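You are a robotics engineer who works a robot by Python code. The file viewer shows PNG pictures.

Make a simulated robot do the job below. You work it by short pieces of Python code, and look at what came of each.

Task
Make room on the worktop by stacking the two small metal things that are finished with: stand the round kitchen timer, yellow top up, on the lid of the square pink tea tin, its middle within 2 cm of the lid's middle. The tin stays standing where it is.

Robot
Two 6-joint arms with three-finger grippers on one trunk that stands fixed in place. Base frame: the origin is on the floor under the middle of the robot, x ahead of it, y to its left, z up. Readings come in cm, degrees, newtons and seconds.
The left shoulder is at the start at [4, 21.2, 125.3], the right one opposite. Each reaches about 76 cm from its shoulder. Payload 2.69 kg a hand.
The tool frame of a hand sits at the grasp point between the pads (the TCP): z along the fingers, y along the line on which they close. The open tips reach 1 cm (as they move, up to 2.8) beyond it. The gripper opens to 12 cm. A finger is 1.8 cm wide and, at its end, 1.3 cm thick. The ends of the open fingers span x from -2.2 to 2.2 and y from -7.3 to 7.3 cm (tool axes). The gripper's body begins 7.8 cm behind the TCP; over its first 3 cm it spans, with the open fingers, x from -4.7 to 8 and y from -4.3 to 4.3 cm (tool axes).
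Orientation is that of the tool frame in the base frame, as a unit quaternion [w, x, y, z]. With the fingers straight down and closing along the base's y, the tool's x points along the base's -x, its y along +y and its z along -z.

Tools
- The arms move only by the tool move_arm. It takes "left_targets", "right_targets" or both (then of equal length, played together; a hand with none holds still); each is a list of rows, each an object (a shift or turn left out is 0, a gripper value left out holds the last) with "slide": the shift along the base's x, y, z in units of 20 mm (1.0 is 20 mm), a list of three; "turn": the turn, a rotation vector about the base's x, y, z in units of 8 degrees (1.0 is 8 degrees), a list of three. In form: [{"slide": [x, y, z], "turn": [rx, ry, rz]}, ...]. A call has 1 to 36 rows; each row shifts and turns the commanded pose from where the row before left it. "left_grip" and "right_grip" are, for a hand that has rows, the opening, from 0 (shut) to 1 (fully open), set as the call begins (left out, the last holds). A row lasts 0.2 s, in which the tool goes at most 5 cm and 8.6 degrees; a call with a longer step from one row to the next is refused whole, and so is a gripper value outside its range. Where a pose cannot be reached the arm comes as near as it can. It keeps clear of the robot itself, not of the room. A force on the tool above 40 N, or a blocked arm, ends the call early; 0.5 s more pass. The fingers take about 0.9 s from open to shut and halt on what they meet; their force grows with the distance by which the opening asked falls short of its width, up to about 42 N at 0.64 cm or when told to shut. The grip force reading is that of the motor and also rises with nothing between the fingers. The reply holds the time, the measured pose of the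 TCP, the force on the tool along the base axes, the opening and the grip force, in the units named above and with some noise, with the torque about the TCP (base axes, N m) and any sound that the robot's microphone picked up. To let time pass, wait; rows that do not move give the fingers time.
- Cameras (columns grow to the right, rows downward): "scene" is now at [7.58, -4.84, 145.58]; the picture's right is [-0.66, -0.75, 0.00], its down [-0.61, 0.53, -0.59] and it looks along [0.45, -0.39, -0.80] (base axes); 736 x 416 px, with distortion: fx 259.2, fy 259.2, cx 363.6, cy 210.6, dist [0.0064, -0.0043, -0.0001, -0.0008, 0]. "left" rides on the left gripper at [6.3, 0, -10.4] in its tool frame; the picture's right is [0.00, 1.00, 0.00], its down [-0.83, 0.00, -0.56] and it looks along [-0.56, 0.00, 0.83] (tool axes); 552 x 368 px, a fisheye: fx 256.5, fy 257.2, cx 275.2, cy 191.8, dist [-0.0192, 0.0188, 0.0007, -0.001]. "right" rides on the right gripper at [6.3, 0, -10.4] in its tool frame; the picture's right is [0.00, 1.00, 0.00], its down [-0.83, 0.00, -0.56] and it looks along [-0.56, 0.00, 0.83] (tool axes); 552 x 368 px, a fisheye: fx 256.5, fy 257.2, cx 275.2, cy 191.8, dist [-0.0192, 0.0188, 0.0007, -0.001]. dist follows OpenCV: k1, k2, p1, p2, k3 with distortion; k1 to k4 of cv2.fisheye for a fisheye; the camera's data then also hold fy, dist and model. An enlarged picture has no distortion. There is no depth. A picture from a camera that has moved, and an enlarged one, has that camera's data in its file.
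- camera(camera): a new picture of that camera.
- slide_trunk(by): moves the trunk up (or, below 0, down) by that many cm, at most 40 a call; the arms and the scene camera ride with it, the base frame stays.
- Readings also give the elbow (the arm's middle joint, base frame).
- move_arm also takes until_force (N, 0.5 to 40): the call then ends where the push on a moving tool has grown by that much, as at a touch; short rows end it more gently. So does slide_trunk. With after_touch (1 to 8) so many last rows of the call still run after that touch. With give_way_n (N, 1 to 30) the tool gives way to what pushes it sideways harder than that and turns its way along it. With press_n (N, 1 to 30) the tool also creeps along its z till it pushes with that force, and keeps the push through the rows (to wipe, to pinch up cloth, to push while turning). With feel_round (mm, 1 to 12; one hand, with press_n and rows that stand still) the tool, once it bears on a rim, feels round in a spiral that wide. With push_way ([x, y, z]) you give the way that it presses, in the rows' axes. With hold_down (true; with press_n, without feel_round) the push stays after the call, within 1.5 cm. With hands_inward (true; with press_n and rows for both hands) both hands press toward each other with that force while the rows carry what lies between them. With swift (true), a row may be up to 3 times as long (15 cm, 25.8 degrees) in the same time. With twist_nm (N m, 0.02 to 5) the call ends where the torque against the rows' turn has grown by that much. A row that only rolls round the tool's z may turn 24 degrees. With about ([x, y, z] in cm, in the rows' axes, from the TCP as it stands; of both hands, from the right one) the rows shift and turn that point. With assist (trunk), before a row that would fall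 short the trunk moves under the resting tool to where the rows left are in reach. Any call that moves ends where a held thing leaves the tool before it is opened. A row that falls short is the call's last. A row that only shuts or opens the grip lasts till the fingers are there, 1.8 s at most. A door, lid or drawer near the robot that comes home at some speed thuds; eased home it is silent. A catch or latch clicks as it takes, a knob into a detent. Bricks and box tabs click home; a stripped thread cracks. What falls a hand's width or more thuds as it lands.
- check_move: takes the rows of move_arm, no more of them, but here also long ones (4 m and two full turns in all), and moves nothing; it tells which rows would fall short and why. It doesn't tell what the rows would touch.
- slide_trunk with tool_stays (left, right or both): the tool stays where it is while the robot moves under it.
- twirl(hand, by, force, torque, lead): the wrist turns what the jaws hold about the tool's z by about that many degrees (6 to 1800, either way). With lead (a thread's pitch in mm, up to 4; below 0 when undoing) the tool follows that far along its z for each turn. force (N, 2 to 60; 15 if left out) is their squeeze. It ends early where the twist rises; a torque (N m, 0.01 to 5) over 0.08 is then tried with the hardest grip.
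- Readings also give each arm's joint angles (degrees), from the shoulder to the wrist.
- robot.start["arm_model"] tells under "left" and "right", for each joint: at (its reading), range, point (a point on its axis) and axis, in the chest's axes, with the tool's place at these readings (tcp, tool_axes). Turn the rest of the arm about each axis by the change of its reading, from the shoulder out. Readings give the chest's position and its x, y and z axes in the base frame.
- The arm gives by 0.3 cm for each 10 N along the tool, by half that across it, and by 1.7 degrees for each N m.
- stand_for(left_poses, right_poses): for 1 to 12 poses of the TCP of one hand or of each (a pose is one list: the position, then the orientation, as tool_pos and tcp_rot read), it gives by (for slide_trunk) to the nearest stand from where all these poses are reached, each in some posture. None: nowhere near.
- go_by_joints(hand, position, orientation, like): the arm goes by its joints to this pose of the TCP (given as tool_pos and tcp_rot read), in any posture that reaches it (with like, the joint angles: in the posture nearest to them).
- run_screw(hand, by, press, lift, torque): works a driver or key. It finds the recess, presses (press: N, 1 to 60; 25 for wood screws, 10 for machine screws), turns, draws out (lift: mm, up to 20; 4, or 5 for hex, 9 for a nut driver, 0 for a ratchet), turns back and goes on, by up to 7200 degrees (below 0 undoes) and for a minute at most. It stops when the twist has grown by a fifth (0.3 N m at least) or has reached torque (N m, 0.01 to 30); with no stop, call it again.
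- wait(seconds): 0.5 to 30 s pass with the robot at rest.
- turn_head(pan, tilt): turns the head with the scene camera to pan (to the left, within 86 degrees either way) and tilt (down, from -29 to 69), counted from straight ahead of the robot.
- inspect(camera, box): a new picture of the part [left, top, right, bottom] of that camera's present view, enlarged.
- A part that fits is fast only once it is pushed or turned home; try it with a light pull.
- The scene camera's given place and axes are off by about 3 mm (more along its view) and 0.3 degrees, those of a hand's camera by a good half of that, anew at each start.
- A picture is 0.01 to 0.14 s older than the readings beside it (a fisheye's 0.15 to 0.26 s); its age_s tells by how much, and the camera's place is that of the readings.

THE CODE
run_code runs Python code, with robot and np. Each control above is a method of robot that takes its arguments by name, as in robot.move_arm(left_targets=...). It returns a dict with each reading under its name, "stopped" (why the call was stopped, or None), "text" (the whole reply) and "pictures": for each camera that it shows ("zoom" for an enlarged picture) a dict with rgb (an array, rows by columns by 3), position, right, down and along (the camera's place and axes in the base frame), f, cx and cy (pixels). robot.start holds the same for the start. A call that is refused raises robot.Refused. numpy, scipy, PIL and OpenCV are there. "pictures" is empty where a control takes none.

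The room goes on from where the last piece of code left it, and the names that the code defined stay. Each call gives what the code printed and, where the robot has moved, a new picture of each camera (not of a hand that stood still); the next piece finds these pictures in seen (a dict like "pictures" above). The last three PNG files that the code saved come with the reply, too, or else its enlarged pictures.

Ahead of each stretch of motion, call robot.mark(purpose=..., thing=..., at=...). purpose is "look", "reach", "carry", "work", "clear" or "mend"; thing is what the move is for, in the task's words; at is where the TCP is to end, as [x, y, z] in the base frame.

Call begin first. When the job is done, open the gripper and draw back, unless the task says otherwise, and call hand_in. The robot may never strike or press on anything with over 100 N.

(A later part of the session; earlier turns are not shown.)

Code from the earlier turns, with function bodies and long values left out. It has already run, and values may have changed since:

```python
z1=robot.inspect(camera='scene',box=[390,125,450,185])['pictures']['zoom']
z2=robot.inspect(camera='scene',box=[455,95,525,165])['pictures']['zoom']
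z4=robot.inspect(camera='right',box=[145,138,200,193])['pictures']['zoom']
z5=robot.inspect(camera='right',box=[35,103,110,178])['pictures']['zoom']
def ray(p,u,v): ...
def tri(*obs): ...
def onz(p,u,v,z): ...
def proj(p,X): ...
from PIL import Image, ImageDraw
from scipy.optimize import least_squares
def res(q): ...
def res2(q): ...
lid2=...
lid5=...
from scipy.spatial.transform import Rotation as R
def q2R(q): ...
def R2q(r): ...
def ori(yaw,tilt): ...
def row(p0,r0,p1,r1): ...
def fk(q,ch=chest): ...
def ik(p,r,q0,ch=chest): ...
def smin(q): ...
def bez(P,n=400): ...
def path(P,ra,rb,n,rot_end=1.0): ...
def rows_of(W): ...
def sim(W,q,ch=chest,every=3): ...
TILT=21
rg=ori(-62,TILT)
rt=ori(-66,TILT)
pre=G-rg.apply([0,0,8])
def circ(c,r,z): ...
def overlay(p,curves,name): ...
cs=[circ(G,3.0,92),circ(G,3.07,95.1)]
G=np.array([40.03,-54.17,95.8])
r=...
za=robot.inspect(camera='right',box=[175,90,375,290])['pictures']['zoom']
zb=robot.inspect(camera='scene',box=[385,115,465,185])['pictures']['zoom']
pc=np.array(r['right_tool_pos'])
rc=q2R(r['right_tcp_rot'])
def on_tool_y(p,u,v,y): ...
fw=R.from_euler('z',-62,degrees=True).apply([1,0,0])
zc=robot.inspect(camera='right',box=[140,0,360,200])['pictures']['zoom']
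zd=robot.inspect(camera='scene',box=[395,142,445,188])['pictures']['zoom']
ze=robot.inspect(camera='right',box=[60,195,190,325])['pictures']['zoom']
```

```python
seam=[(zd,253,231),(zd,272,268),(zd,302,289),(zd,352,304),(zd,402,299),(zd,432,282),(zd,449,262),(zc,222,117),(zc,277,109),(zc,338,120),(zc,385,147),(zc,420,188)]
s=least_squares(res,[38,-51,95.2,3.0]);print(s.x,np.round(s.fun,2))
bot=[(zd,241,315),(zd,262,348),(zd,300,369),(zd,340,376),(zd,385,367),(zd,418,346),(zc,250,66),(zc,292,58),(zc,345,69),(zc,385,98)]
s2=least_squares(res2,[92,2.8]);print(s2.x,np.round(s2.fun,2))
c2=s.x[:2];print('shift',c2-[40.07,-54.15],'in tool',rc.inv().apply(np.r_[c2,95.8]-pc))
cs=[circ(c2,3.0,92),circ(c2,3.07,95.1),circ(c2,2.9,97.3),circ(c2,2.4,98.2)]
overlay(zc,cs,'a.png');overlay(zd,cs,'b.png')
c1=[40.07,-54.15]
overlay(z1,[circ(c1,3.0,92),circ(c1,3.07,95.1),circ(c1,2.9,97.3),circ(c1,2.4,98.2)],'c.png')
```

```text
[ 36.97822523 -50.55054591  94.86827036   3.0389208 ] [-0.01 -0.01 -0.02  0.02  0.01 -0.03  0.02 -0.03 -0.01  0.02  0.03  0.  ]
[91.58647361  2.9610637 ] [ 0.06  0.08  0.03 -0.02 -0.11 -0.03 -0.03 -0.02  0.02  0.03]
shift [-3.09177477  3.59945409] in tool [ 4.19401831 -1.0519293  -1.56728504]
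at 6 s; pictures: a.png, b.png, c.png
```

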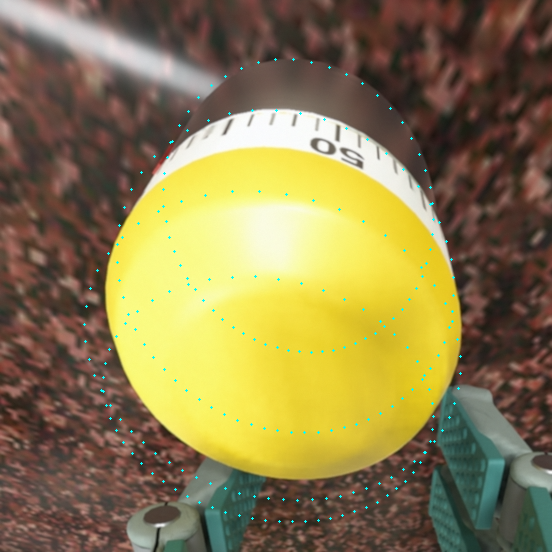

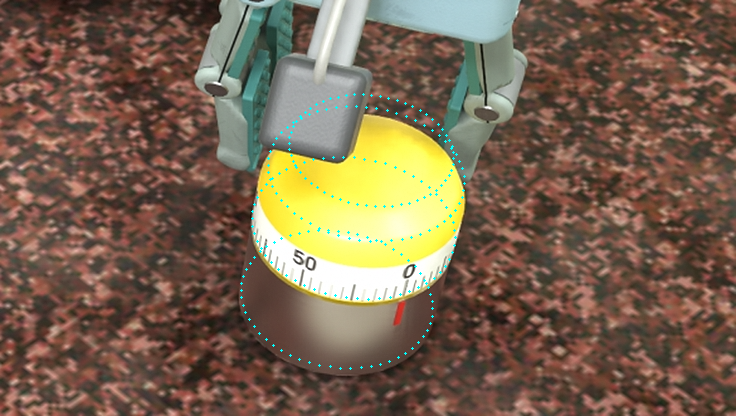

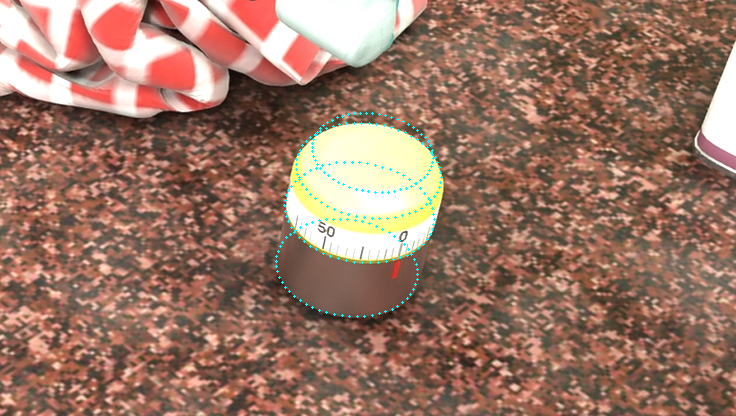

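```python
for nm,cam in (('hand',zc),('scene',zd)):
    S=[o for o in seam if o[0] is cam]
    f=least_squares(lambda q:[np.linalg.norm(onz(p,u,v,95.05)[:2]-q)-3.04 for p,u,v in S],[37,-50.5]);print(nm,f.x)
G2=np.array([36.92,-50.58,95.4])
robot.mark(purpose='mend',thing='round kitchen timer',at=G2.tolist())
r=robot.move_arm(right_targets=[{}]+rows_of(path([G,G2],rg,rg,6)),right_grip=0.85);print(r['text'])
za=robot.inspect(camera='right',box=[165,60,385,280])['pictures']['zoom']
zb=robot.inspect(camera='scene',box=[385,125,455,190])['pictures']['zoom']
cs=[circ(c2,2.97,91.65),circ(c2,3.04,94.87)]
overlay(za,cs,'a.png');overlay(zb,cs,'b.png')
```

```text
hand [ 37.00261787 -50.50057547]
scene [ 36.8763046  -50.40478764]
t: 8.3
left_tool_pos: [55.34, 21.17, 103.58]
left_tcp_rot: [0.0, 0.001, 1.0, -0.001]
left_force: [0.5, -0.1, 0.2]
left_ft_torque: [0.0, 0.02, 0.0]
left_width: 11.99
left_grip_force: 0.0
left_joint angles: [70.4, 0.0, 0.0, 44.6, 0.0, -115.1, 0.0]
left_elbow: [32.26, 21.21, 118.23]
right_tool_pos: [36.83, -50.68, 95.39]
right_tcp_rot: [0.156, 0.505, 0.844, -0.095]
right_force: [1.0, -0.7, -0.9]
right_ft_torque: [0.0, 0.02, 0.0]
right_width: 10.13
right_grip_force: 0.0
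right_joint angles: [-46.7, 123.6, 0.0, 102.5, -104.0, 38.8, -73.5]
right_elbow: [17.72, -45.87, 134.49]
right joints allow a turn about the tool's z of: [240.0, -100.0]
trunk travel left (down, up): [-38.0, 11.8]
chest position: [-0.09, -0.01, 125.29]
chest axes: [[1.0, 0.0, -0.0002], [0.0, 1.0, 0.0002], [0.0002, -0.0002, 1.0]]
head pan, tilt: [-41.1, 53.6]
at 8 s; pictures: scene, right, a.png, b.png
```

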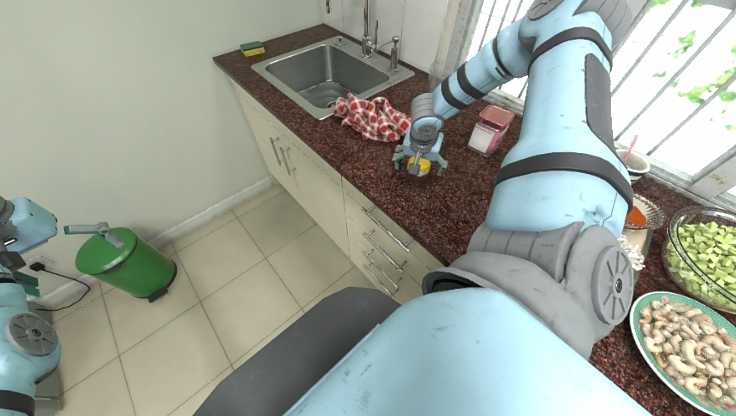

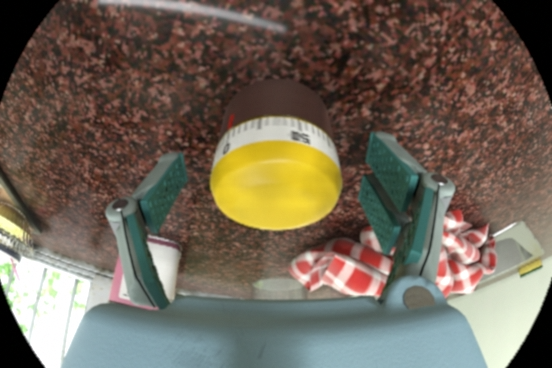

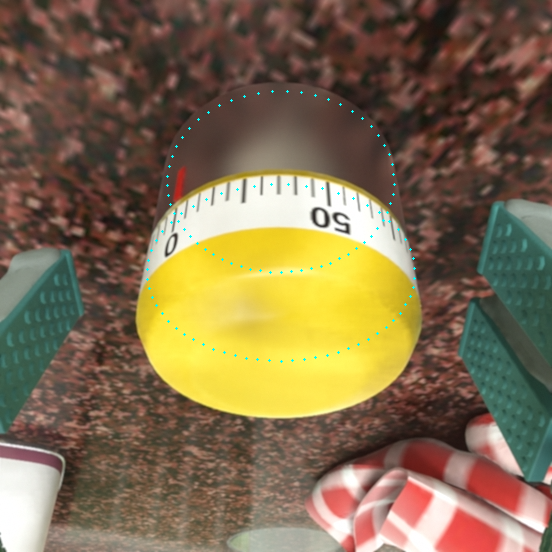

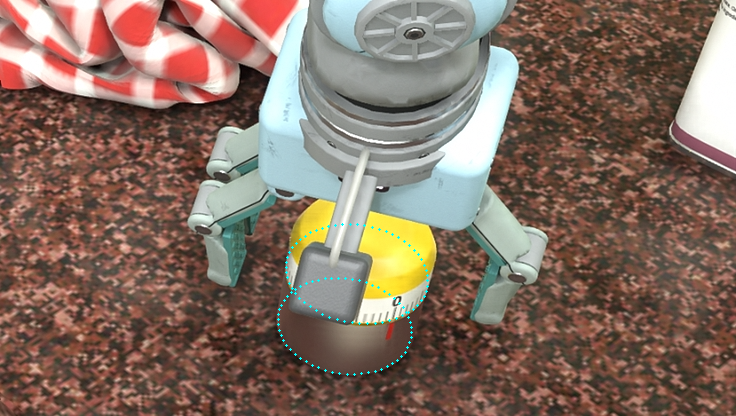

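```python
r=robot.move_arm(right_targets=[{}],right_grip=0.45);print(r['text'])
za=robot.inspect(camera='right',box=[165,60,385,280])['pictures']['zoom']
zb=robot.inspect(camera='scene',box=[385,125,455,190])['pictures']['zoom']
zt=robot.inspect(camera='scene',box=[455,95,525,165])['pictures']['zoom']
```

```text
t: 9.0
left_tool_pos: [55.34, 21.18, 103.57]
left_tcp_rot: [0.0, 0.001, 1.0, -0.001]
left_force: [0.7, -0.2, 0.2]
left_mean force: [-0.15, 0.12, -0.1]
left_ft_torque: [0.02, -0.01, 0.03]
left_width: 11.99
left_grip_force: 0.0
left_joint angles: [70.4, 0.0, 0.0, 44.6, 0.0, -115.1, 0.0]
left_elbow: [32.26, 21.21, 118.23]
right_tool_pos: [36.89, -50.62, 95.36]
right_tcp_rot: [0.156, 0.506, 0.843, -0.094]
right_force: [0.2, -2.1, 2.2]
right_mean force: [0.04, -0.42, 0.35]
right_ft_torque: [0.05, -0.03, -0.04]
right_width: 6.16
right_grip_force: 30.0
right_joint angles: [-46.6, 123.5, 0.0, 102.5, -104.0, 38.9, -73.6]
right_elbow: [17.72, -45.87, 134.49]
right joints allow a turn about the tool's z of: [240.0, -100.0]
trunk travel left (down, up): [-38.0, 11.8]
chest position: [-0.09, 0.01, 125.29]
chest axes: [[1.0, 0.0, -0.0002], [0.0, 1.0, 0.0001], [0.0002, -0.0001, 1.0]]
head pan, tilt: [-41.1, 53.6]
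at 9 s; pictures: scene, right, 042_zoom.png, 043_zoom.png, 044_zoom.png
```

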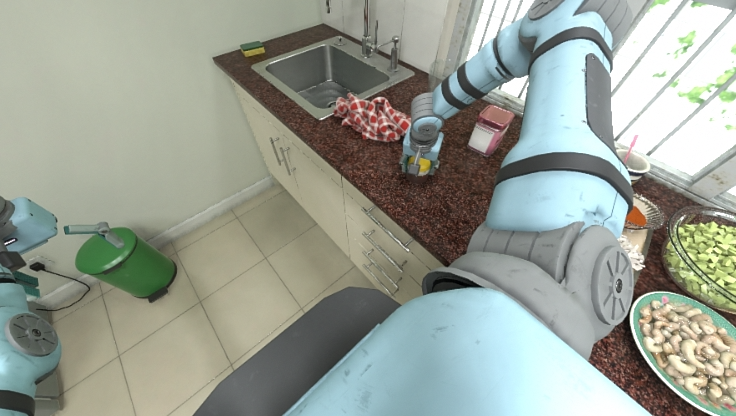

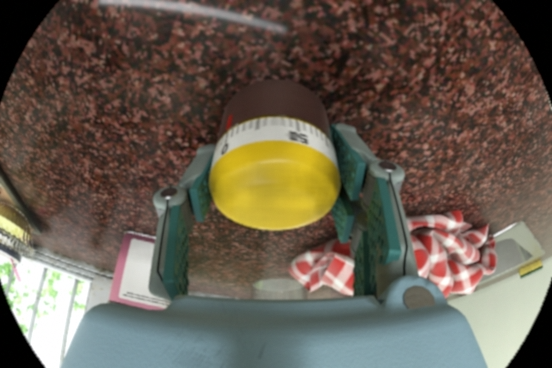

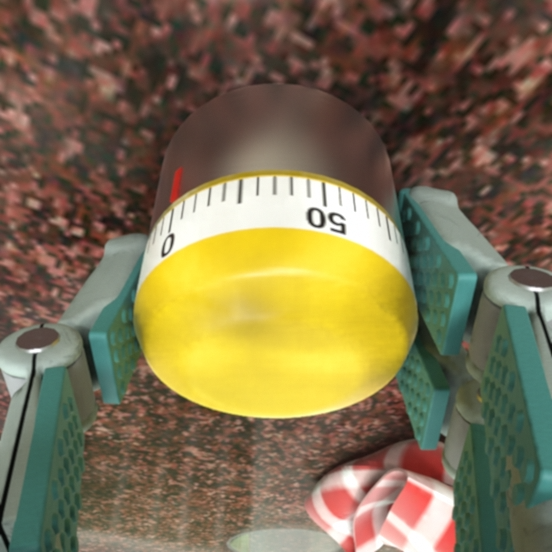

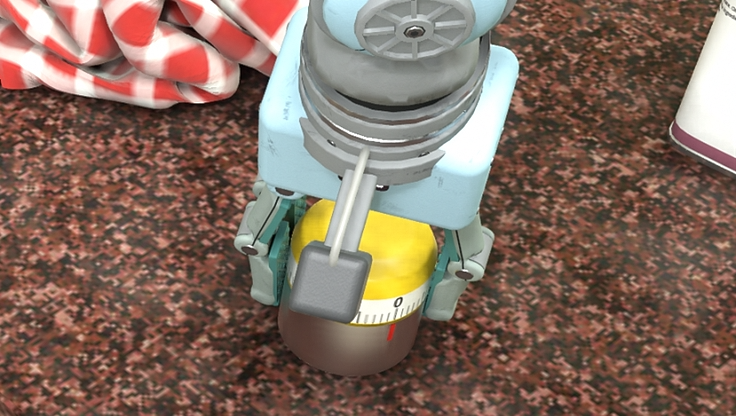

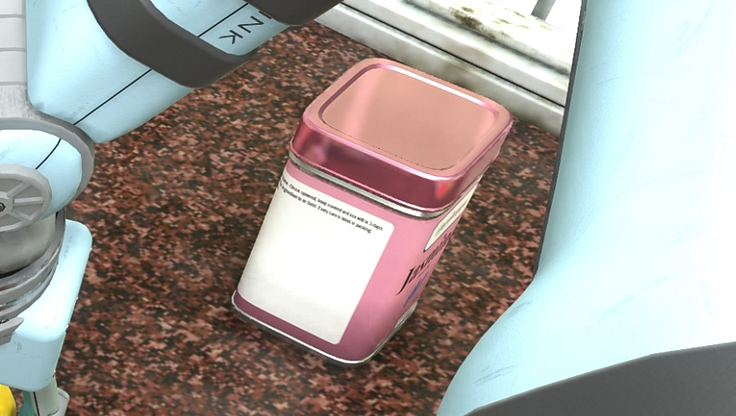

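```python
T=np.array([31.45,-74.25,107.25]);H=T+[0,0,2.5]
W3=path([G2,G2+[0,-1,18],T+[4,12,6],H],rg,rt,19)
q=sim(W3,r['right_joint angles'],every=2)
low=min(p[2]-3.5-103.9 for p,_ in W3 if np.linalg.norm(p[:2]-T[:2])<11);print('clearance',low)
c=robot.check_move(right_targets=rows_of(W3)+[row(H,rt,T,rt)])['text'];print(c)
if c.startswith('every') and low>1.8:
    robot.mark(purpose='carry',thing='round kitchen timer',at=T.tolist())
    r=robot.move_arm(right_targets=rows_of(W3));print(r['text'])
    za=robot.inspect(camera='right',box=[165,30,385,250])['pictures']['zoom']
    zb=robot.inspect(camera='scene',box=[455,75,545,165])['pictures']['zoom']
```

```text
[ 36.9 -50.6  96.3] [ -45.  123.    0.  102. -102.   40.  -76.] 0.0 4.5
   [ 36.9 -51.   99.1] [-38. 121.   0. 103. -99.  46. -81.] 0.0 4.9
   [ 36.8 -51.9 103.2] [-28. 117.   0. 103. -95.  55. -89.] 0.0 4.8
   [ 36.4 -54.4 107.8] [-17. 114.   0.  98. -91.  65. -99.] 0.0 4.3
   [ 35.5 -59.  110.9] [ -11.  110.    0.   88.  -89.   71. -112.] 0.0 3.7
   [ 34.3 -64.4 111.6] [ -11.  108.    0.   75.  -87.   71. -125.] 0.0 3.2
   [ 33.1 -69.  111. ] [ -19.  109.    0.   62.  -78.   66. -138.] 0.0 2.8
   [ 32.1 -72.3 110.3] [ -30.  111.    0.   49.  -66.   62. -149.] 0.0 2.3
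   [ 31.5 -74.  109.8] [ -39.  113.    0.   39.  -54.   61. -158.] 0.0 1.9
   [ 31.4 -74.2 109.8] [ -41.  113.    0.   38.  -53.   61. -159.] 0.0 1.8
clearance 2.3499999999999943
every row is in reach
t: 13.5
left_tool_pos: [55.37, 21.17, 103.56]
left_tcp_rot: [0.0, 0.001, 1.0, -0.001]
left_force: [0.1, 0.8, -0.2]
left_ft_torque: [-0.01, -0.01, 0.0]
left_width: 11.99
left_grip_force: 0.0
left_joint angles: [70.4, 0.0, 0.0, 44.6, 0.0, -115.1, 0.0]
left_elbow: [32.26, 21.21, 118.23]
right_tool_pos: [31.49, -74.19, 109.9]
right_tcp_rot: [0.154, 0.536, 0.824, -0.1]
right_force: [-0.7, -0.2, -0.7]
right_ft_torque: [0.03, 0.0, 0.0]
right_width: 6.16
right_grip_force: 41.3
right_joint angles: [-38.4, 112.6, 0.0, 39.2, -54.9, 61.1, -157.9]
right_elbow: [12.71, -48.48, 132.28]
right joints allow a turn about the tool's z of: [330.0, -10.0]
trunk travel left (down, up): [-38.0, 11.8]
chest position: [-0.08, -0.06, 125.2]
chest axes: [[1.0, 0.0, -0.0004], [0.0, 1.0, 0.0006], [0.0004, -0.0006, 1.0]]
head pan, tilt: [-41.1, 53.6]
at 14 s; pictures: scene, right, 048_zoom.png, 049_zoom.png
```

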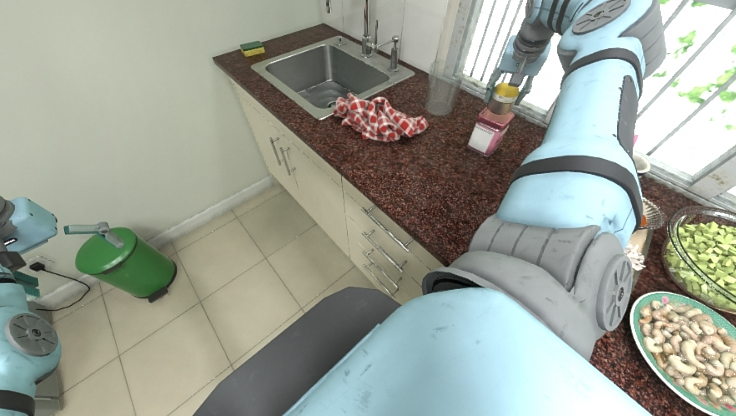

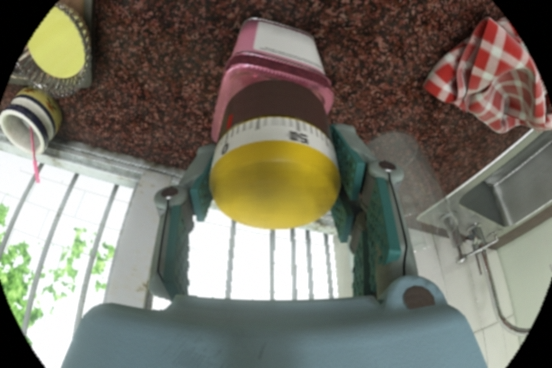

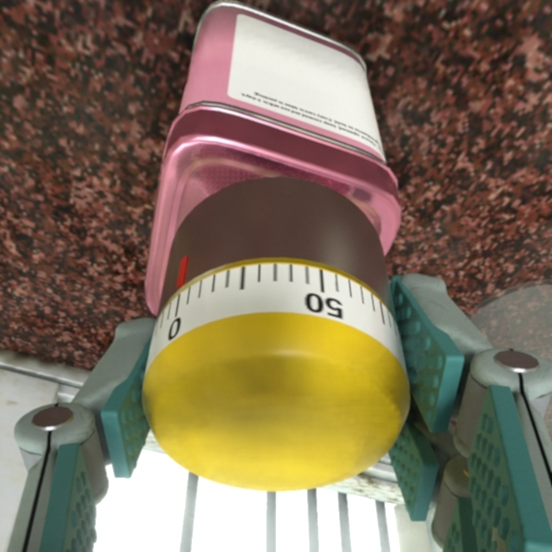

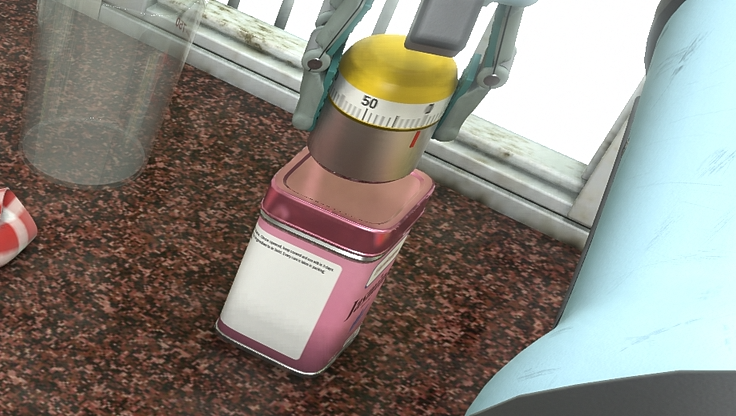

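```python
print('label tr',tri((z2,392,223),(z5,332,255),(za,229,94)),tri((zb,340,266),(za,229,94)))
print('label br',tri((z2,337,344),(z5,447,218),(za,238,14)))
pc=np.array(r['right_tool_pos'])
lidP=np.array([onz(z2,u,v,103.8) for u,v in lid2]+[onz(z5,u,v,103.8) for u,v in lid5])
seam=[(zb,331,103),(zb,345,117),(zb,367,126),(zb,395,130),(zb,421,128),(zb,439,120),(za,186,285),(za,215,267),(za,243,260),(za,276,258),(za,322,264),(za,360,281),(za,385,305)]
s=least_squares(res,[31.5,-74,109.5,3.0]);print(s.x,np.round(s.fun,2))
def rsq(c,h,rad,z,ang=0):
    P=[]
    for k,(sx,sy) in enumerate([(1,1),(-1,1),(-1,-1),(1,-1)]):
        for a in np.linspace(0,np.pi/2,8)+k*np.pi/2: P.append([sx*(h-rad)+rad*np.cos(a),sy*(h-rad)+rad*np.sin(a),0])
    P=np.array(P+P[:1]);Q=np.vstack([np.linspace(P[i],P[i+1],max(2,int(np.linalg.norm(P[i+1]-P[i])/.3))) for i in range(len(P)-1)])
    return R.from_euler('z',ang,degrees=True).apply(Q)+[c[0],c[1],z]
def sd(q):
    P=R.from_euler('z',-q[4],degrees=True).apply(lidP-[q[0],q[1],0])[:,:2];d=np.abs(P)-(q[2]-q[3])
    return np.linalg.norm(np.maximum(d,0),axis=1)+np.minimum(d.max(1),0)-q[3]
L=least_squares(sd,[31.45,-74.2,4,1.2,0]);print(L.x)
cs=[rsq(L.x[:2],L.x[2],L.x[3],103.8,L.x[4]),circ(pc,3.0,pc[2]-3.45)]
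overlay(za,cs,'a.png');overlay(zb,cs+[circ(pc,3.0,103.7)],'b.png')
```

```text
label tr (array([ 29.29, -72.51,  99.74]), [0.23, 0.29, 0.2]) (array([ 29.28, -72.52,  99.95]), [0.15, 0.15])
label br (array([ 29.3 , -72.71,  92.26]), [0.19, 0.3, 0.18])
[ 31.52412702 -73.8075738  109.02723323   2.95043658] [ 0.14  0.16  0.02 -0.17 -0.17 -0.01  0.13  0.14  0.09  0.03 -0.04 -0.12
 -0.2 ]
[ 31.4795986  -74.26996326   3.81198708   1.4423138    6.20679061]
at 14 s; pictures: a.png, b.png
```

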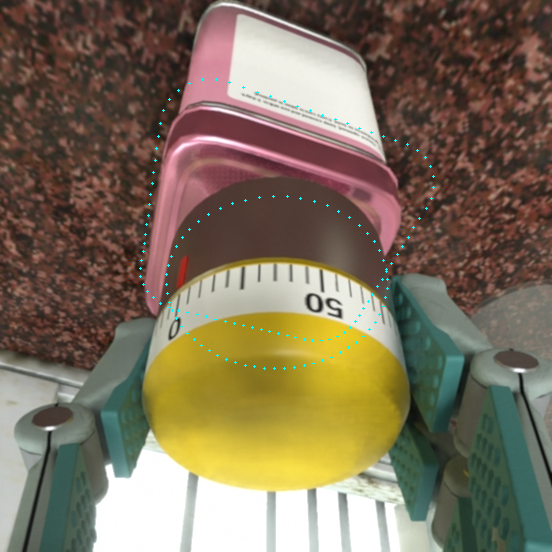

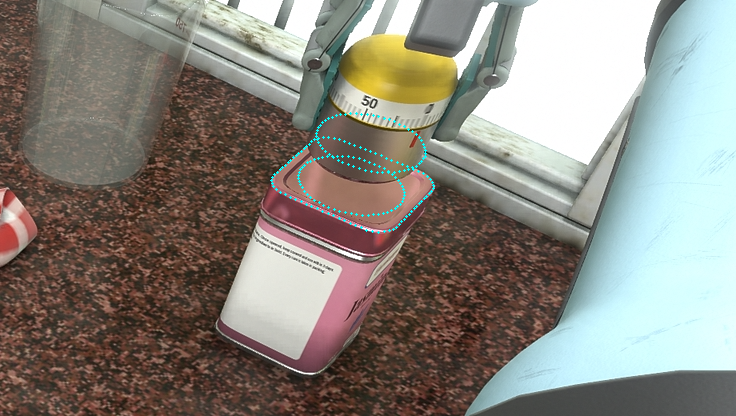

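```python
print('hand only tr',tri((z5,332,255),(ze,201,303),(za,229,94)),tri((ze,201,303),(za,229,94)))
print('hand only br',tri((z5,447,218),(ze,297,109),(za,238,14)),tri((ze,297,109),(za,238,14)))
zH=za;zS=zb
zf=robot.inspect(camera='right',box=[205,10,345,150])['pictures']['zoom']
zg=robot.inspect(camera='scene',box=[470,80,530,135])['pictures']['zoom']
```

```text
hand only tr (array([ 29.3 , -72.76,  99.28]), [0.15, 0.07, 0.14]) (array([ 29.26, -72.86,  99.31]), [0.06, 0.06])
hand only br (array([ 29.28, -72.78,  91.99]), [0.21, 0.08, 0.16]) (array([ 29.21, -72.92,  92.  ]), [0.01, 0.01])
at 14 s; pictures: 051_zoom.png, 052_zoom.png
```

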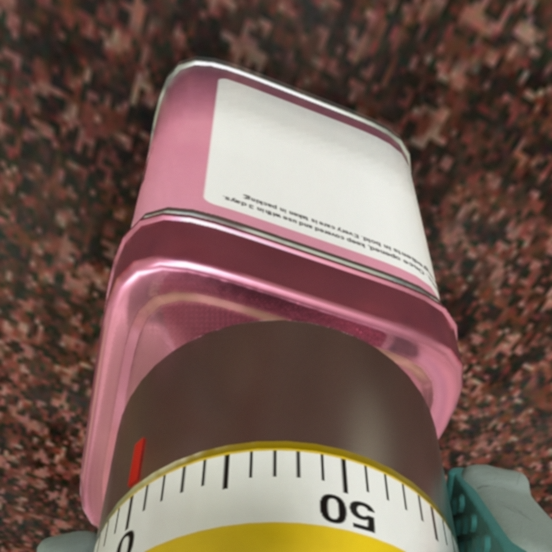

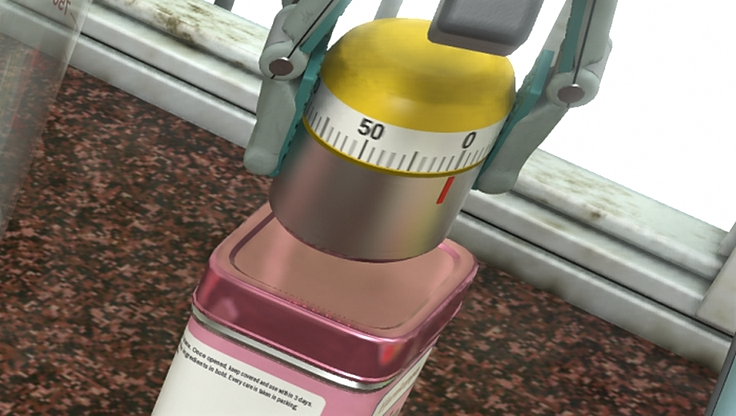

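```python
import os
fs=sorted(os.listdir('.'));print(fs)
for f in fs:
    if 'zoom' in f and f.endswith('png'):
        im=Image.open(f);print(f,im.size,str(im.info)[:330])
```

```text
['.link', '.mark', '.new', '.shown', 'a.png', 'b.png', 'c.png', 'now.json', 'pics', 'printed.txt']
at 14 s; pictures: none, as the robot has not moved
```

```python
for f in sorted(os.listdir('pics')):
    if 'zoom' in f and f.endswith('png'):
        im=Image.open('pics/'+f);print(f,im.size,str(im.info)[:330])
```

```text
002_zoom.png (736, 416) {}
003_zoom.png (736, 416) {}
004_zoom.png (552, 552) {}
005_zoom.png (552, 552) {}
006_zoom.png (552, 552) {}
007_zoom.png (736, 416) {}
027_zoom.png (552, 552) {}
028_zoom.png (736, 416) {}
031_zoom.png (552, 552) {}
032_zoom.png (736, 416) {}
034_zoom.png (552, 552) {}
035_zoom.png (736, 416) {}
036_zoom.png (552, 552) {}
038_zoom.png (552, 552) {}
039_zoom.png (736, 416) {}
042_zoom.png (552, 552) {}
043_zoom.png (736, 416) {}
044_zoom.png (736, 416) {}
048_zoom.png (552, 552) {}
049_zoom.png (736, 416) {}
051_zoom.png (552, 552) {}
052_zoom.png (736, 416) {}
at 14 s; pictures: none, as the robot has not moved
```

```python
pH=np.array(r['right_tool_pos']);rH=q2R(r['right_tcp_rot'])
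pG=np.array([36.89,-50.62,95.36]);rG=q2R([0.156,0.506,0.843,-0.094]);D=rG*rH.inv()
zG=dict(zH);zG['position']=D.apply(zH['position']-pH)+pG
for k in('right','down','along'): zG[k]=D.apply(zH[k])
scene_v=[z1,z2,zd,zg,zS]
def corr(p,x):
    e=x[0:6] if any(p is s_ for s_ in scene_v) else x[6:12]
    return corr_e(p,e)
def corr_e(p,e):
    M=np.c_[p['right'],p['down'],p['along']];q=dict(p);q['position']=p['position']+M@e[:3]
    M2=M@R.from_rotvec(np.radians(e[3:])).as_matrix();q['right'],q['down'],q['along']=M2.T;return q
# x: 12 cam, 12:14 c1,14 yaw1, 15:17 c2,17 yaw2, 18:21 c3,21 yaw3, 22 ztable, 23 Rdial,24 Rbase,25 hseam,26 hglyph,27 hredb, 28:31 tr,31:34 br, 34 a50
def feats(c,z,yaw,x):
    def P(a,rr,h): return np.array([c[0]+rr*np.cos(np.radians(yaw+a)),c[1]+rr*np.sin(np.radians(yaw+a)),z+h])
    return dict(z=P(0,x[23],x[26]),f=P(x[34],x[23],x[26]),rb=P(0,x[23],x[27]))
O=[(z1,1,dict(z=(403,237),f=(326,230),rb=(395,277))),(z4,1,dict(z=(281,174),f=(396,270),rb=(314,132))),
   (zd,2,dict(z=(409,271),f=(304,261),rb=(398,323))),(zc,2,dict(f=(337,152))),(zG,2,dict(z=(178,328),f=(327,303),rb=(188,257))),
   (zg,3,dict(z=(468,141),f=(370,129),rb=(441,202))),(zH,3,dict(z=(175,328),f=(323,303),rb=(185,257)))]
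B=[(z1,1,[(279,268),(295,296),(322,312),(352,317),(385,311),(410,295)]),(z4,1,[(258,99),(310,91),(370,107),(420,147),(455,205)]),
   (zd,2,[(241,315),(262,348),(300,369),(340,376),(385,367),(418,346)]),(zc,2,[(250,66),(292,58),(345,69),(385,98)]),
   (zg,3,[(272,212),(295,238),(330,255),(375,263),(415,257),(440,243)]),(zf,3,[(170,360),(220,331),(280,320),(345,333),(400,372)])]
Tn=[(z2,(392,223),(337,344)),(z5,(332,255),(447,218)),(ze,(201,303),(297,109)),(zH,(229,94),(238,14)),(zS,(340,266),(297,360))]
def st(k,x): return {1:(x[12:14],x[22],x[14]),2:(x[15:17],x[22],x[17]),3:(x[18:20],x[20],x[21])}[k]
def perp(p,uv,X):
    o,d=ray(p,*uv);dist=np.linalg.norm(X-o);return np.cross(X-o,d)/(0.05+0.0006*dist)
def F(x):
    out=[x[:3]/[.3,.3,.5],x[3:6]/.3,x[6:9]/[.17,.17,.3],x[9:12]/.17]
    for p,k,d in O:
        q=corr(p,x);f=feats(*st(k,x),x)
        out+=[perp(q,uv,f[n]) for n,uv in d.items()]
    for p,k,Ls in B:
        q=corr(p,x);c,z,_=st(k,x);out.append([(np.linalg.norm(onz(q,*uv,z)[:2]-c)-x[24])/.15 for uv in Ls])
    for p,a,b in Tn:
        q=corr(p,x);out+=[perp(q,a,x[28:31]),perp(q,b,x[31:34])]
    return np.concatenate(out)
x0=np.r_[np.zeros(12),40.07,-54.15,160,37,-50.5,158,31.5,-74.2,106,154,91.7,3.1,3,3.1,4.4,2.3,29.3,-72.8,99.3,29.3,-72.8,92,-60]
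S=least_squares(F,x0);x=S.x;np.set_printoptions(suppress=True,precision=2)
print('rms',np.sqrt(np.mean(S.fun**2)),'\nscene',x[:6],'hand',x[6:12],'\nc1',x[12:15],'c2',x[15:18],'c3',x[18:22],'\ntable',x[22],'dims',x[23:28],x[34],'\nlabel',x[28:34])
lidf=[(100,527),(81,495),(90,400),(105,290),(459,385),(443,440)]
def sd2(q):
    P=np.array([onz(corr(z2,x),u,v,q[5]) for u,v in lid2]+[onz(corr(z5,x),u,v,q[5]) for u,v in lid5]+[onz(corr(zf,x),u,v,q[5]) for u,v in lidf+[(160,258),(250,272),(350,305),(430,342)]])
    P=R.from_euler('z',-q[4],degrees=True).apply(P-[q[0],q[1],0])[:,:2];d=np.abs(P)-(q[2]-q[3])
    return np.linalg.norm(np.maximum(d,0),axis=1)+np.minimum(d.max(1),0)-q[3]
L=least_squares(sd2,[32,-76.5,4,1.2,5,102]);print('lid',L.x,L.fun)
cs=[rsq(L.x[:2],L.x[2],L.x[3],L.x[5],L.x[4]),circ(x[18:20],x[24],x[20])]
overlay(corr(zf,x),cs,'a.png');overlay(corr(zg,x),cs,'b.png');overlay(corr(ze,x),cs[:1],'c.png')
```

```text
rms 0.41705966289172247 
scene [-0.12  0.38 -0.41 -0.15 -0.05  0.12] hand [ 0.03 -0.03 -0.13  0.2  -0.1   0.06] 
c1 [ 40.37 -54.71 161.43] c2 [ 37.02 -50.71 161.05] c3 [ 31.55 -74.34 105.11 157.13] 
table 90.63614934670568 dims [    3.11     3.03 -2645.54     4.48     2.22] -60.793697945630946 
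label [ 29.17 -72.69  99.28  29.1  -72.74  91.93]
lid [ 31.93 -76.42   4.02   1.67   6.13 102.05] [ 0.11 -0.03 -0.16 -0.01 -0.04  0.   -0.05 -0.03 -0.05  0.09 -0.1   0.17
  0.11  0.1   0.13 -0.08 -0.24 -0.11 -0.05 -0.01  0.01  0.18 -0.   -0.16
 -0.05 -0.07  0.    0.1  -0.01  0.14  0.    0.11  0.1  -0.08]
at 14 s; pictures: a.png, b.png, c.png
```

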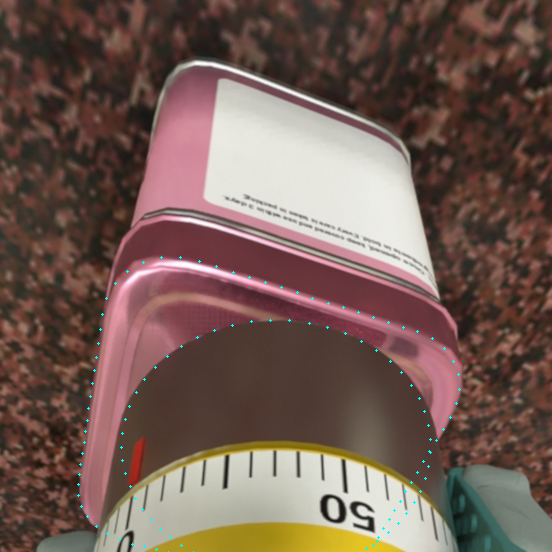

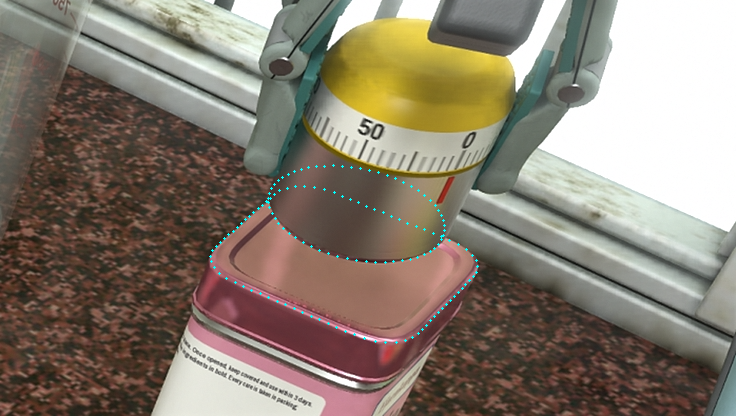

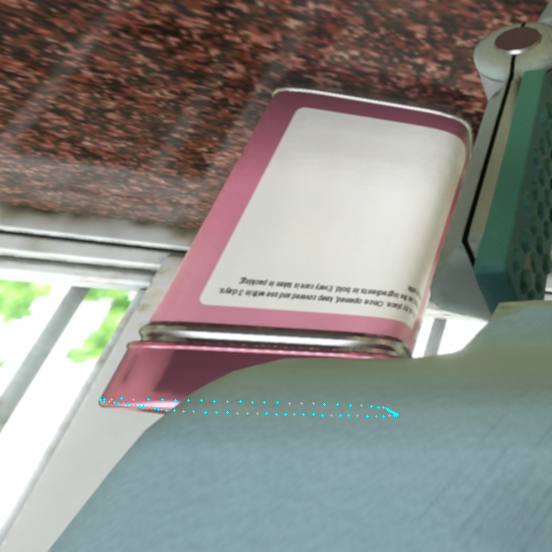

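```python
qn=r['right_joint angles']
for yaw in (-66,-68,-70):
    for dy in (-2.08,-1.8):
        r2=ori(yaw,TILT);A=H+[0.38,dy,-2.3];E=A+[0,0,-1.2]
        W=path([H,H+[0.38,dy,-0.3],A],rt,r2,6)+[(E,r2)]
        print(yaw,dy,robot.check_move(right_targets=rows_of(W))['text']);sim(W,qn)
```

```text
-66 -2.08 right hand would fall short: row 5 (row 5: joint 1, 6 at its end (1 is at the shoulder); short by 0.7 cm and 0.0 degrees; no clear posture reaches the last pose from here; it does with the tool turned by [-14.0, -6.0, 0.0] degrees about the base axes; with assist the robot looks for a place from which the rows are in reach)
   [ 31.7 -75.8 109.1] [ -63.  117.    0.   17.  -26.   65. -172.] 0.09 0.4
   [ 31.8 -76.3 107.4] [ -66.  116.    0.   18.  -25.   62. -172.] 0.4 0.5
   [ 31.8 -76.3 106.2] [ -66.  116.    0.   21.  -25.   59. -171.] 0.42 0.7
-66 -1.8 every row is in reach
   [ 31.7 -75.6 109. ] [ -63.  117.    0.   18.  -27.   65. -172.] 0.0 0.5
   [ 31.8 -76.  107.4] [ -66.  116.    0.   18.  -24.   62. -172.] 0.23 0.5
   [ 31.8 -76.  106.2] [ -66.  116.    0.   21.  -25.   60. -171.] 0.25 0.7
-68 -2.08 right hand would fall short: row 4 (row 4: joint 1, 6 at its end (1 is at the shoulder); short by 0.5 cm and 1.0 degrees; no clear posture reaches the last pose from here; it does with the tool turned by [-14.0, -6.0, 0.0] degrees about the base axes; with assist the robot looks for a place from which the rows are in reach)
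   [ 31.7 -75.8 109.1] [ -66.  117.    0.   15.  -24.   66. -172.] 0.07 0.2
   [ 31.8 -76.3 107.4] [ -66.  117.    0.   18.  -25.   62. -170.] 0.42 0.5
   [ 31.8 -76.3 106.2] [ -66.  116.    0.   21.  -26.   59. -169.] 0.44 0.8
-68 -1.8 every row is in reach
   [ 31.7 -75.6 109. ] [ -63.  117.    0.   17.  -27.   65. -171.] 0.0 0.5
   [ 31.8 -76.  107.4] [ -66.  117.    0.   18.  -25.   62. -169.] 0.25 0.5
   [ 31.8 -76.  106.2] [ -66.  116.    0.   21.  -26.   60. -169.] 0.27 0.8
-70 -2.08 right hand would fall short: row 4 (row 4: joint 1 at its end (1 is at the shoulder); short by 0.4 cm and 0.0 degrees; no clear posture reaches the last pose from here; it does with the tool turned by [-14.0, -5.0, 0.0] degrees about the base axes; with assist the robot looks for a place from which the rows are in reach)
   [ 31.7 -75.8 109.1] [ -66.  117.    0.   15.  -25.   66. -171.] 0.08 0.3
   [ 31.8 -76.3 107.4] [ -66.  117.    0.   19.  -26.   62. -167.] 0.44 0.6
   [ 31.8 -76.3 106.2] [ -66.  116.    0.   21.  -27.   59. -166.] 0.47 0.8
-70 -1.8 every row is in reach
   [ 31.7 -75.6 109. ] [ -64.  117.    0.   17.  -27.   65. -170.] 0.0 0.4
   [ 31.8 -76.  107.4] [ -66.  117.    0.   19.  -26.   62. -167.] 0.27 0.6
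   [ 31.8 -76.  106.2] [ -66.  116.    0.   21.  -27.   60. -166.] 0.3 0.8
at 14 s; pictures: scene
```

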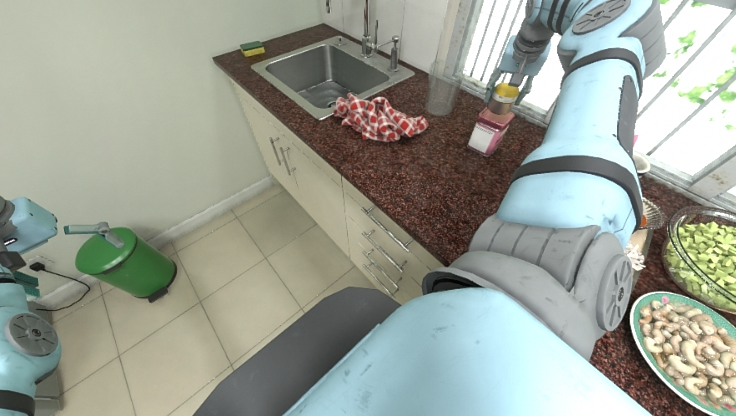

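```python
base_t=rH.inv().apply(x[18:21]-pH);err=pH-H;print(base_t,err)
lid=np.array([L.x[0],L.x[1],L.x[5]])
for tl in (22.5,23,23.5):
    r2=ori(-67,tl);E=lid-r2.apply(base_t);A=E+[0,0,0.8]
    W=path([H,[A[0],A[1],H[2]-0.8],A],rt,r2,6,rot_end=0.8)+[(E-[0,0,.6],r2)]
    print(tl,E,robot.check_move(right_targets=rows_of(W))['text']);sim(W,qn,every=1)
```

```text
[ 1.58 -0.01  4.53] [0.04 0.06 0.15]
22.5 [ 31.83 -76.16 106.84] every row is in reach
   [ 31.5 -74.4 109.7] [ -42.  113.    0.   37.  -51.   61. -160.] 0.0 1.8
   [ 31.6 -74.9 109.4] [ -46.  114.    0.   33.  -46.   60. -162.] 0.0 1.6
   [ 31.7 -75.5 109. ] [ -53.  115.    0.   28.  -39.   60. -165.] 0.0 1.3
   [ 31.8 -76.  108.4] [ -59.  116.    0.   23.  -32.   60. -168.] 0.0 0.9
   [ 31.8 -76.2 107.8] [ -62.  116.    0.   21.  -29.   60. -169.] 0.0 0.8
   [ 31.8 -76.2 107.6] [ -63.  116.    0.   21.  -29.   60. -169.] 0.0 0.8
   [ 31.8 -76.2 106.2] [ -65.  116.    0.   23.  -27.   58. -169.] 0.0 0.9
23 [ 31.82 -76.12 106.84] every row is in reach
   [ 31.5 -74.4 109.7] [ -42.  113.    0.   37.  -51.   61. -159.] 0.0 1.8
   [ 31.6 -74.9 109.4] [ -45.  114.    0.   34.  -48.   60. -161.] 0.0 1.6
   [ 31.7 -75.5 109. ] [ -50.  115.    0.   30.  -42.   59. -164.] 0.0 1.4
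   [ 31.8 -76.  108.4] [ -55.  115.    0.   27.  -37.   59. -166.] 0.0 1.2
   [ 31.8 -76.1 107.8] [ -58.  115.    0.   26.  -35.   58. -167.] 0.0 1.1
   [ 31.8 -76.1 107.6] [ -58.  115.    0.   26.  -34.   58. -167.] 0.0 1.1
   [ 31.8 -76.1 106.2] [ -60.  115.    0.   27.  -33.   56. -167.] 0.0 1.2
23.5 [ 31.8  -76.09 106.84] every row is in reach
   [ 31.5 -74.4 109.7] [ -41.  113.    0.   37.  -52.   60. -159.] 0.0 1.8
   [ 31.6 -74.9 109.4] [ -44.  114.    0.   35.  -49.   60. -160.] 0.0 1.7
   [ 31.7 -75.5 109. ] [ -48.  114.    0.   32.  -45.   58. -162.] 0.0 1.5
   [ 31.8 -75.9 108.4] [ -52.  115.    0.   30.  -41.   57. -164.] 0.0 1.4
   [ 31.8 -76.1 107.8] [ -54.  115.    0.   30.  -39.   56. -164.] 0.0 1.3
   [ 31.8 -76.1 107.6] [ -55.  115.    0.   29.  -39.   56. -164.] 0.0 1.3
   [ 31.8 -76.1 106.2] [ -57.  114.    0.   30.  -37.   54. -164.] 0.0 1.4
at 14 s; pictures: scene
```

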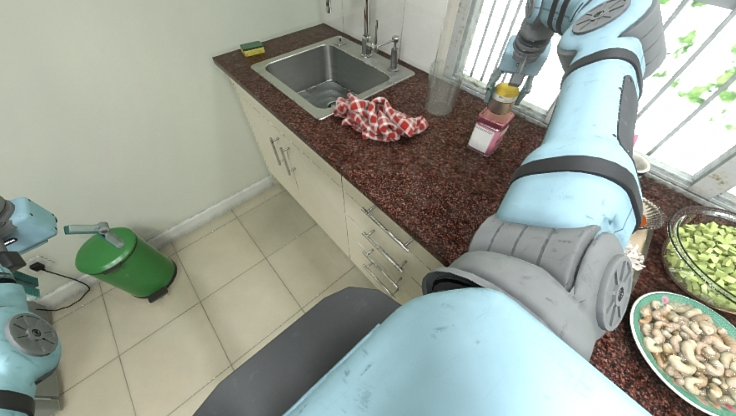

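```python
r2=ori(-67,23);E=lid-r2.apply(base_t);A=E+[0,0,0.5]
W=path([H,[A[0],A[1],H[2]-0.8],A],rt,r2,7,rot_end=0.8)
rows=rows_of(W)+[{'slide':[0,0,-0.06]}]*11
robot.mark(purpose='carry',thing='round kitchen timer',at=E.tolist())
r=robot.move_arm(right_targets=rows,until_force=3);print(r['text'])
za=robot.inspect(camera='right',box=[175,10,375,210])['pictures']['zoom']
zb=robot.inspect(camera='scene',box=[460,85,530,160])['pictures']['zoom']
cs=[rsq(L.x[:2],L.x[2],L.x[3],L.x[5],L.x[4]),circ(lid,x[24],lid[2])]
overlay(corr_e(za,x[6:12]),cs,'a.png');overlay(corr_e(zb,x[:6]),cs,'b.png')
```

```text
t: 16.8
left_tool_pos: [55.37, 21.15, 103.56]
left_tcp_rot: [0.0, 0.001, 1.0, 0.0]
left_force: [0.7, -0.6, -1.2]
left_ft_torque: [-0.01, 0.0, -0.03]
left_width: 11.99
left_grip_force: 0.2
left_joint angles: [70.4, 0.0, 0.0, 44.6, 0.0, -115.1, 0.0]
left_elbow: [32.26, 21.21, 118.23]
right_tool_pos: [31.66, -76.05, 107.08]
right_tcp_rot: [0.165, 0.541, 0.817, -0.109]
right_force: [0.5, -0.2, -0.8]
right_ft_torque: [0.03, 0.0, 0.01]
right_width: 6.16
right_grip_force: 40.5
right_joint angles: [-54.3, 114.1, 0.0, 30.1, -39.1, 56.2, -164.2]
right_elbow: [15.27, -48.25, 130.12]
right joints allow a turn about the tool's z of: [330.0, -10.0]
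trunk travel left (down, up): [-38.0, 11.8]
chest position: [-0.08, -0.08, 125.19]
chest axes: [[1.0, 0.0, -0.0003], [0.0, 1.0, 0.0007], [0.0003, -0.0007, 1.0]]
head pan, tilt: [-41.1, 53.6]
stopped in row 13 (right hand): the force on the tool changed by as much as was asked; the commanded pose now lies on the row's line, as far along as the tool got
at 17 s; pictures: scene, right, a.png, b.png
```

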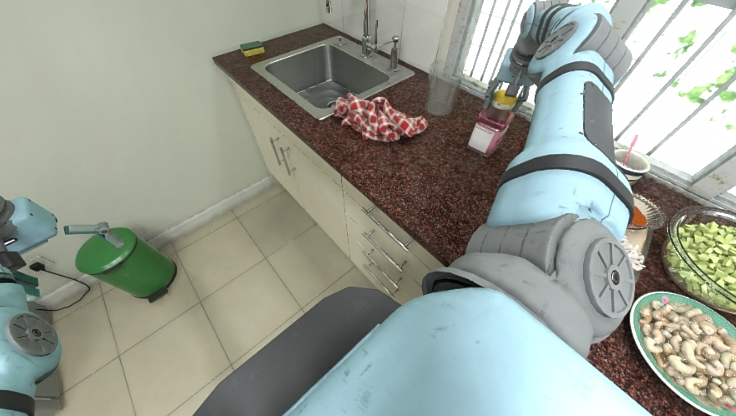

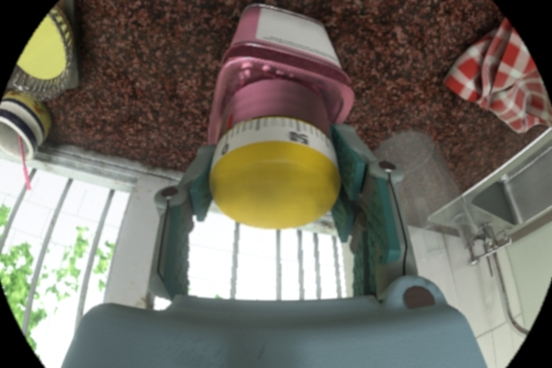

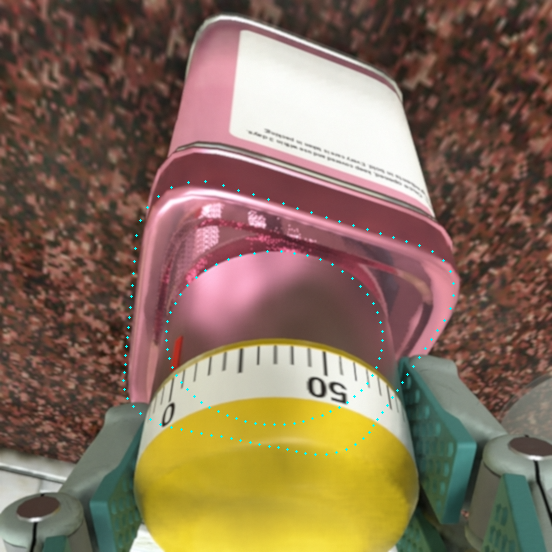

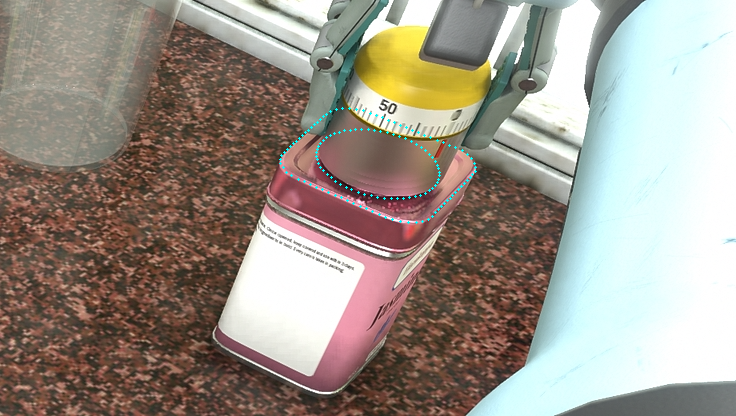

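```python
pc=np.array(r['right_tool_pos'])
Bk=pc+np.array([-1.6,3.9,10.5])
W=path([pc,Bk],r2,ori(-67,19),9)
sim(W,r['right_joint angles'],every=2)
c=robot.check_move(right_targets=rows_of(W))['text'];print(c)
if c.startswith('every'):
    robot.mark(purpose='clear',thing='round kitchen timer',at=Bk.tolist())
    r=robot.move_arm(right_targets=[{}],right_grip=0.85);print(r['stopped'],r['right_width'],r['right_force'],r['text'][-200:])
    if r['right_width']>9:
        r=robot.move_arm(right_targets=rows_of(W));print(r['text'])
    za=robot.inspect(camera='right',box=[205,20,345,160])['pictures']['zoom']
    zb=robot.inspect(camera='scene',box=[460,85,530,160])['pictures']['zoom']
    overlay(corr_e(za,x[6:12]),cs,'a.png');overlay(corr_e(zb,x[:6]),cs,'b.png')
```

```text
[ 31.5 -75.6 108.3] [ -50.  114.    0.   32.  -44.   58. -162.] 0.0 1.5
   [ 31.  -74.4 111.4] [ -37.  113.    0.   38.  -56.   63. -158.] 0.0 1.8
   [ 30.5 -73.1 115. ] [ -27.  114.    0.   41.  -62.   70. -155.] 0.0 2.1
   [ 30.1 -72.3 117.3] [ -24.  115.    0.   41.  -64.   75. -155.] 0.0 2.2
   [ 30.1 -72.1 117.6] [ -23.  116.    0.   41.  -64.   75. -155.] 0.0 2.2
every row is in reach
None 10.14 [0.3, -0.1, 0.2] .0, -10.0]
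trunk travel left (down, up): [-38.0, 11.8]
chest position: [-0.08, -0.02, 125.2]
chest axes: [[1.0, 0.0, -0.0003], [0.0, 1.0, 0.0003], [0.0003, -0.0003, 1.0]]
head pan, tilt: [-41.1, 53.6]
t: 19.8
left_tool_pos: [55.33, 21.21, 103.56]
left_tcp_rot: [0.0, 0.001, 1.0, -0.001]
left_force: [-0.2, 0.5, -0.1]
left_ft_torque: [0.03, -0.01, -0.03]
left_width: 11.99
left_grip_force: 0.1
left_joint angles: [70.4, 0.0, 0.0, 44.6, 0.0, -115.1, 0.0]
left_elbow: [32.26, 21.21, 118.23]
right_tool_pos: [30.07, -72.06, 117.67]
right_tcp_rot: [0.138, 0.544, 0.822, -0.093]
right_force: [-0.1, 0.5, -0.5]
right_ft_torque: [-0.01, -0.02, -0.03]
right_width: 10.14
right_grip_force: 0.1
right_joint angles: [-21.2, 115.1, 0.0, 42.7, -66.1, 75.2, -154.0]
right_elbow: [10.98, -48.07, 135.67]
right joints allow a turn about the tool's z of: [320.0, -10.0]
trunk travel left (down, up): [-38.0, 11.8]
chest position: [-0.12, -0.01, 125.2]
chest axes: [[1.0, 0.0, 0.0], [0.0, 1.0, 0.0002], [0.0, -0.0002, 1.0]]
head pan, tilt: [-41.1, 53.6]
at 20 s; pictures: scene, right, a.png, b.png
```

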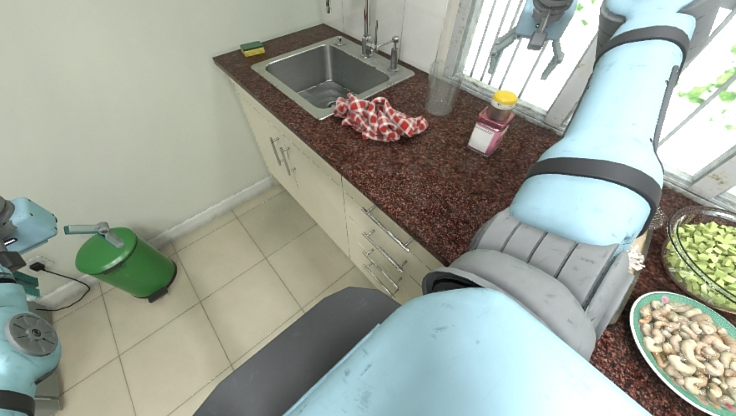

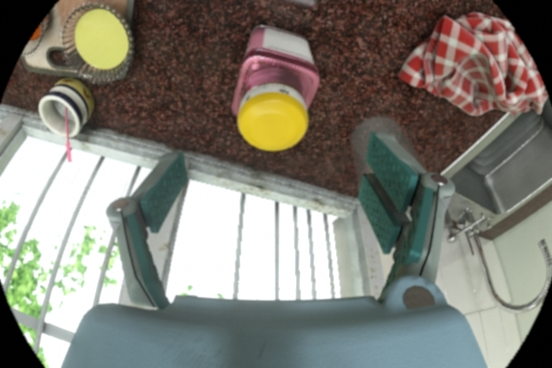

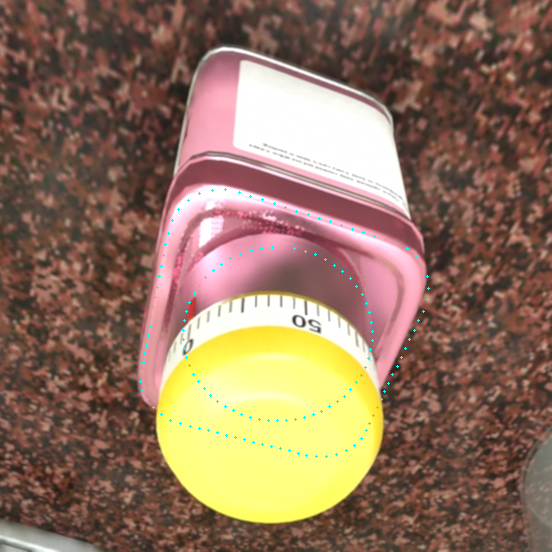

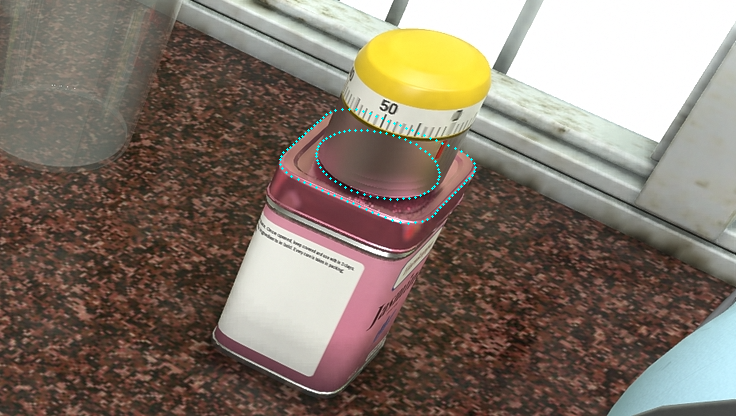

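Request:
hand_in()

```text
Handed in.
```

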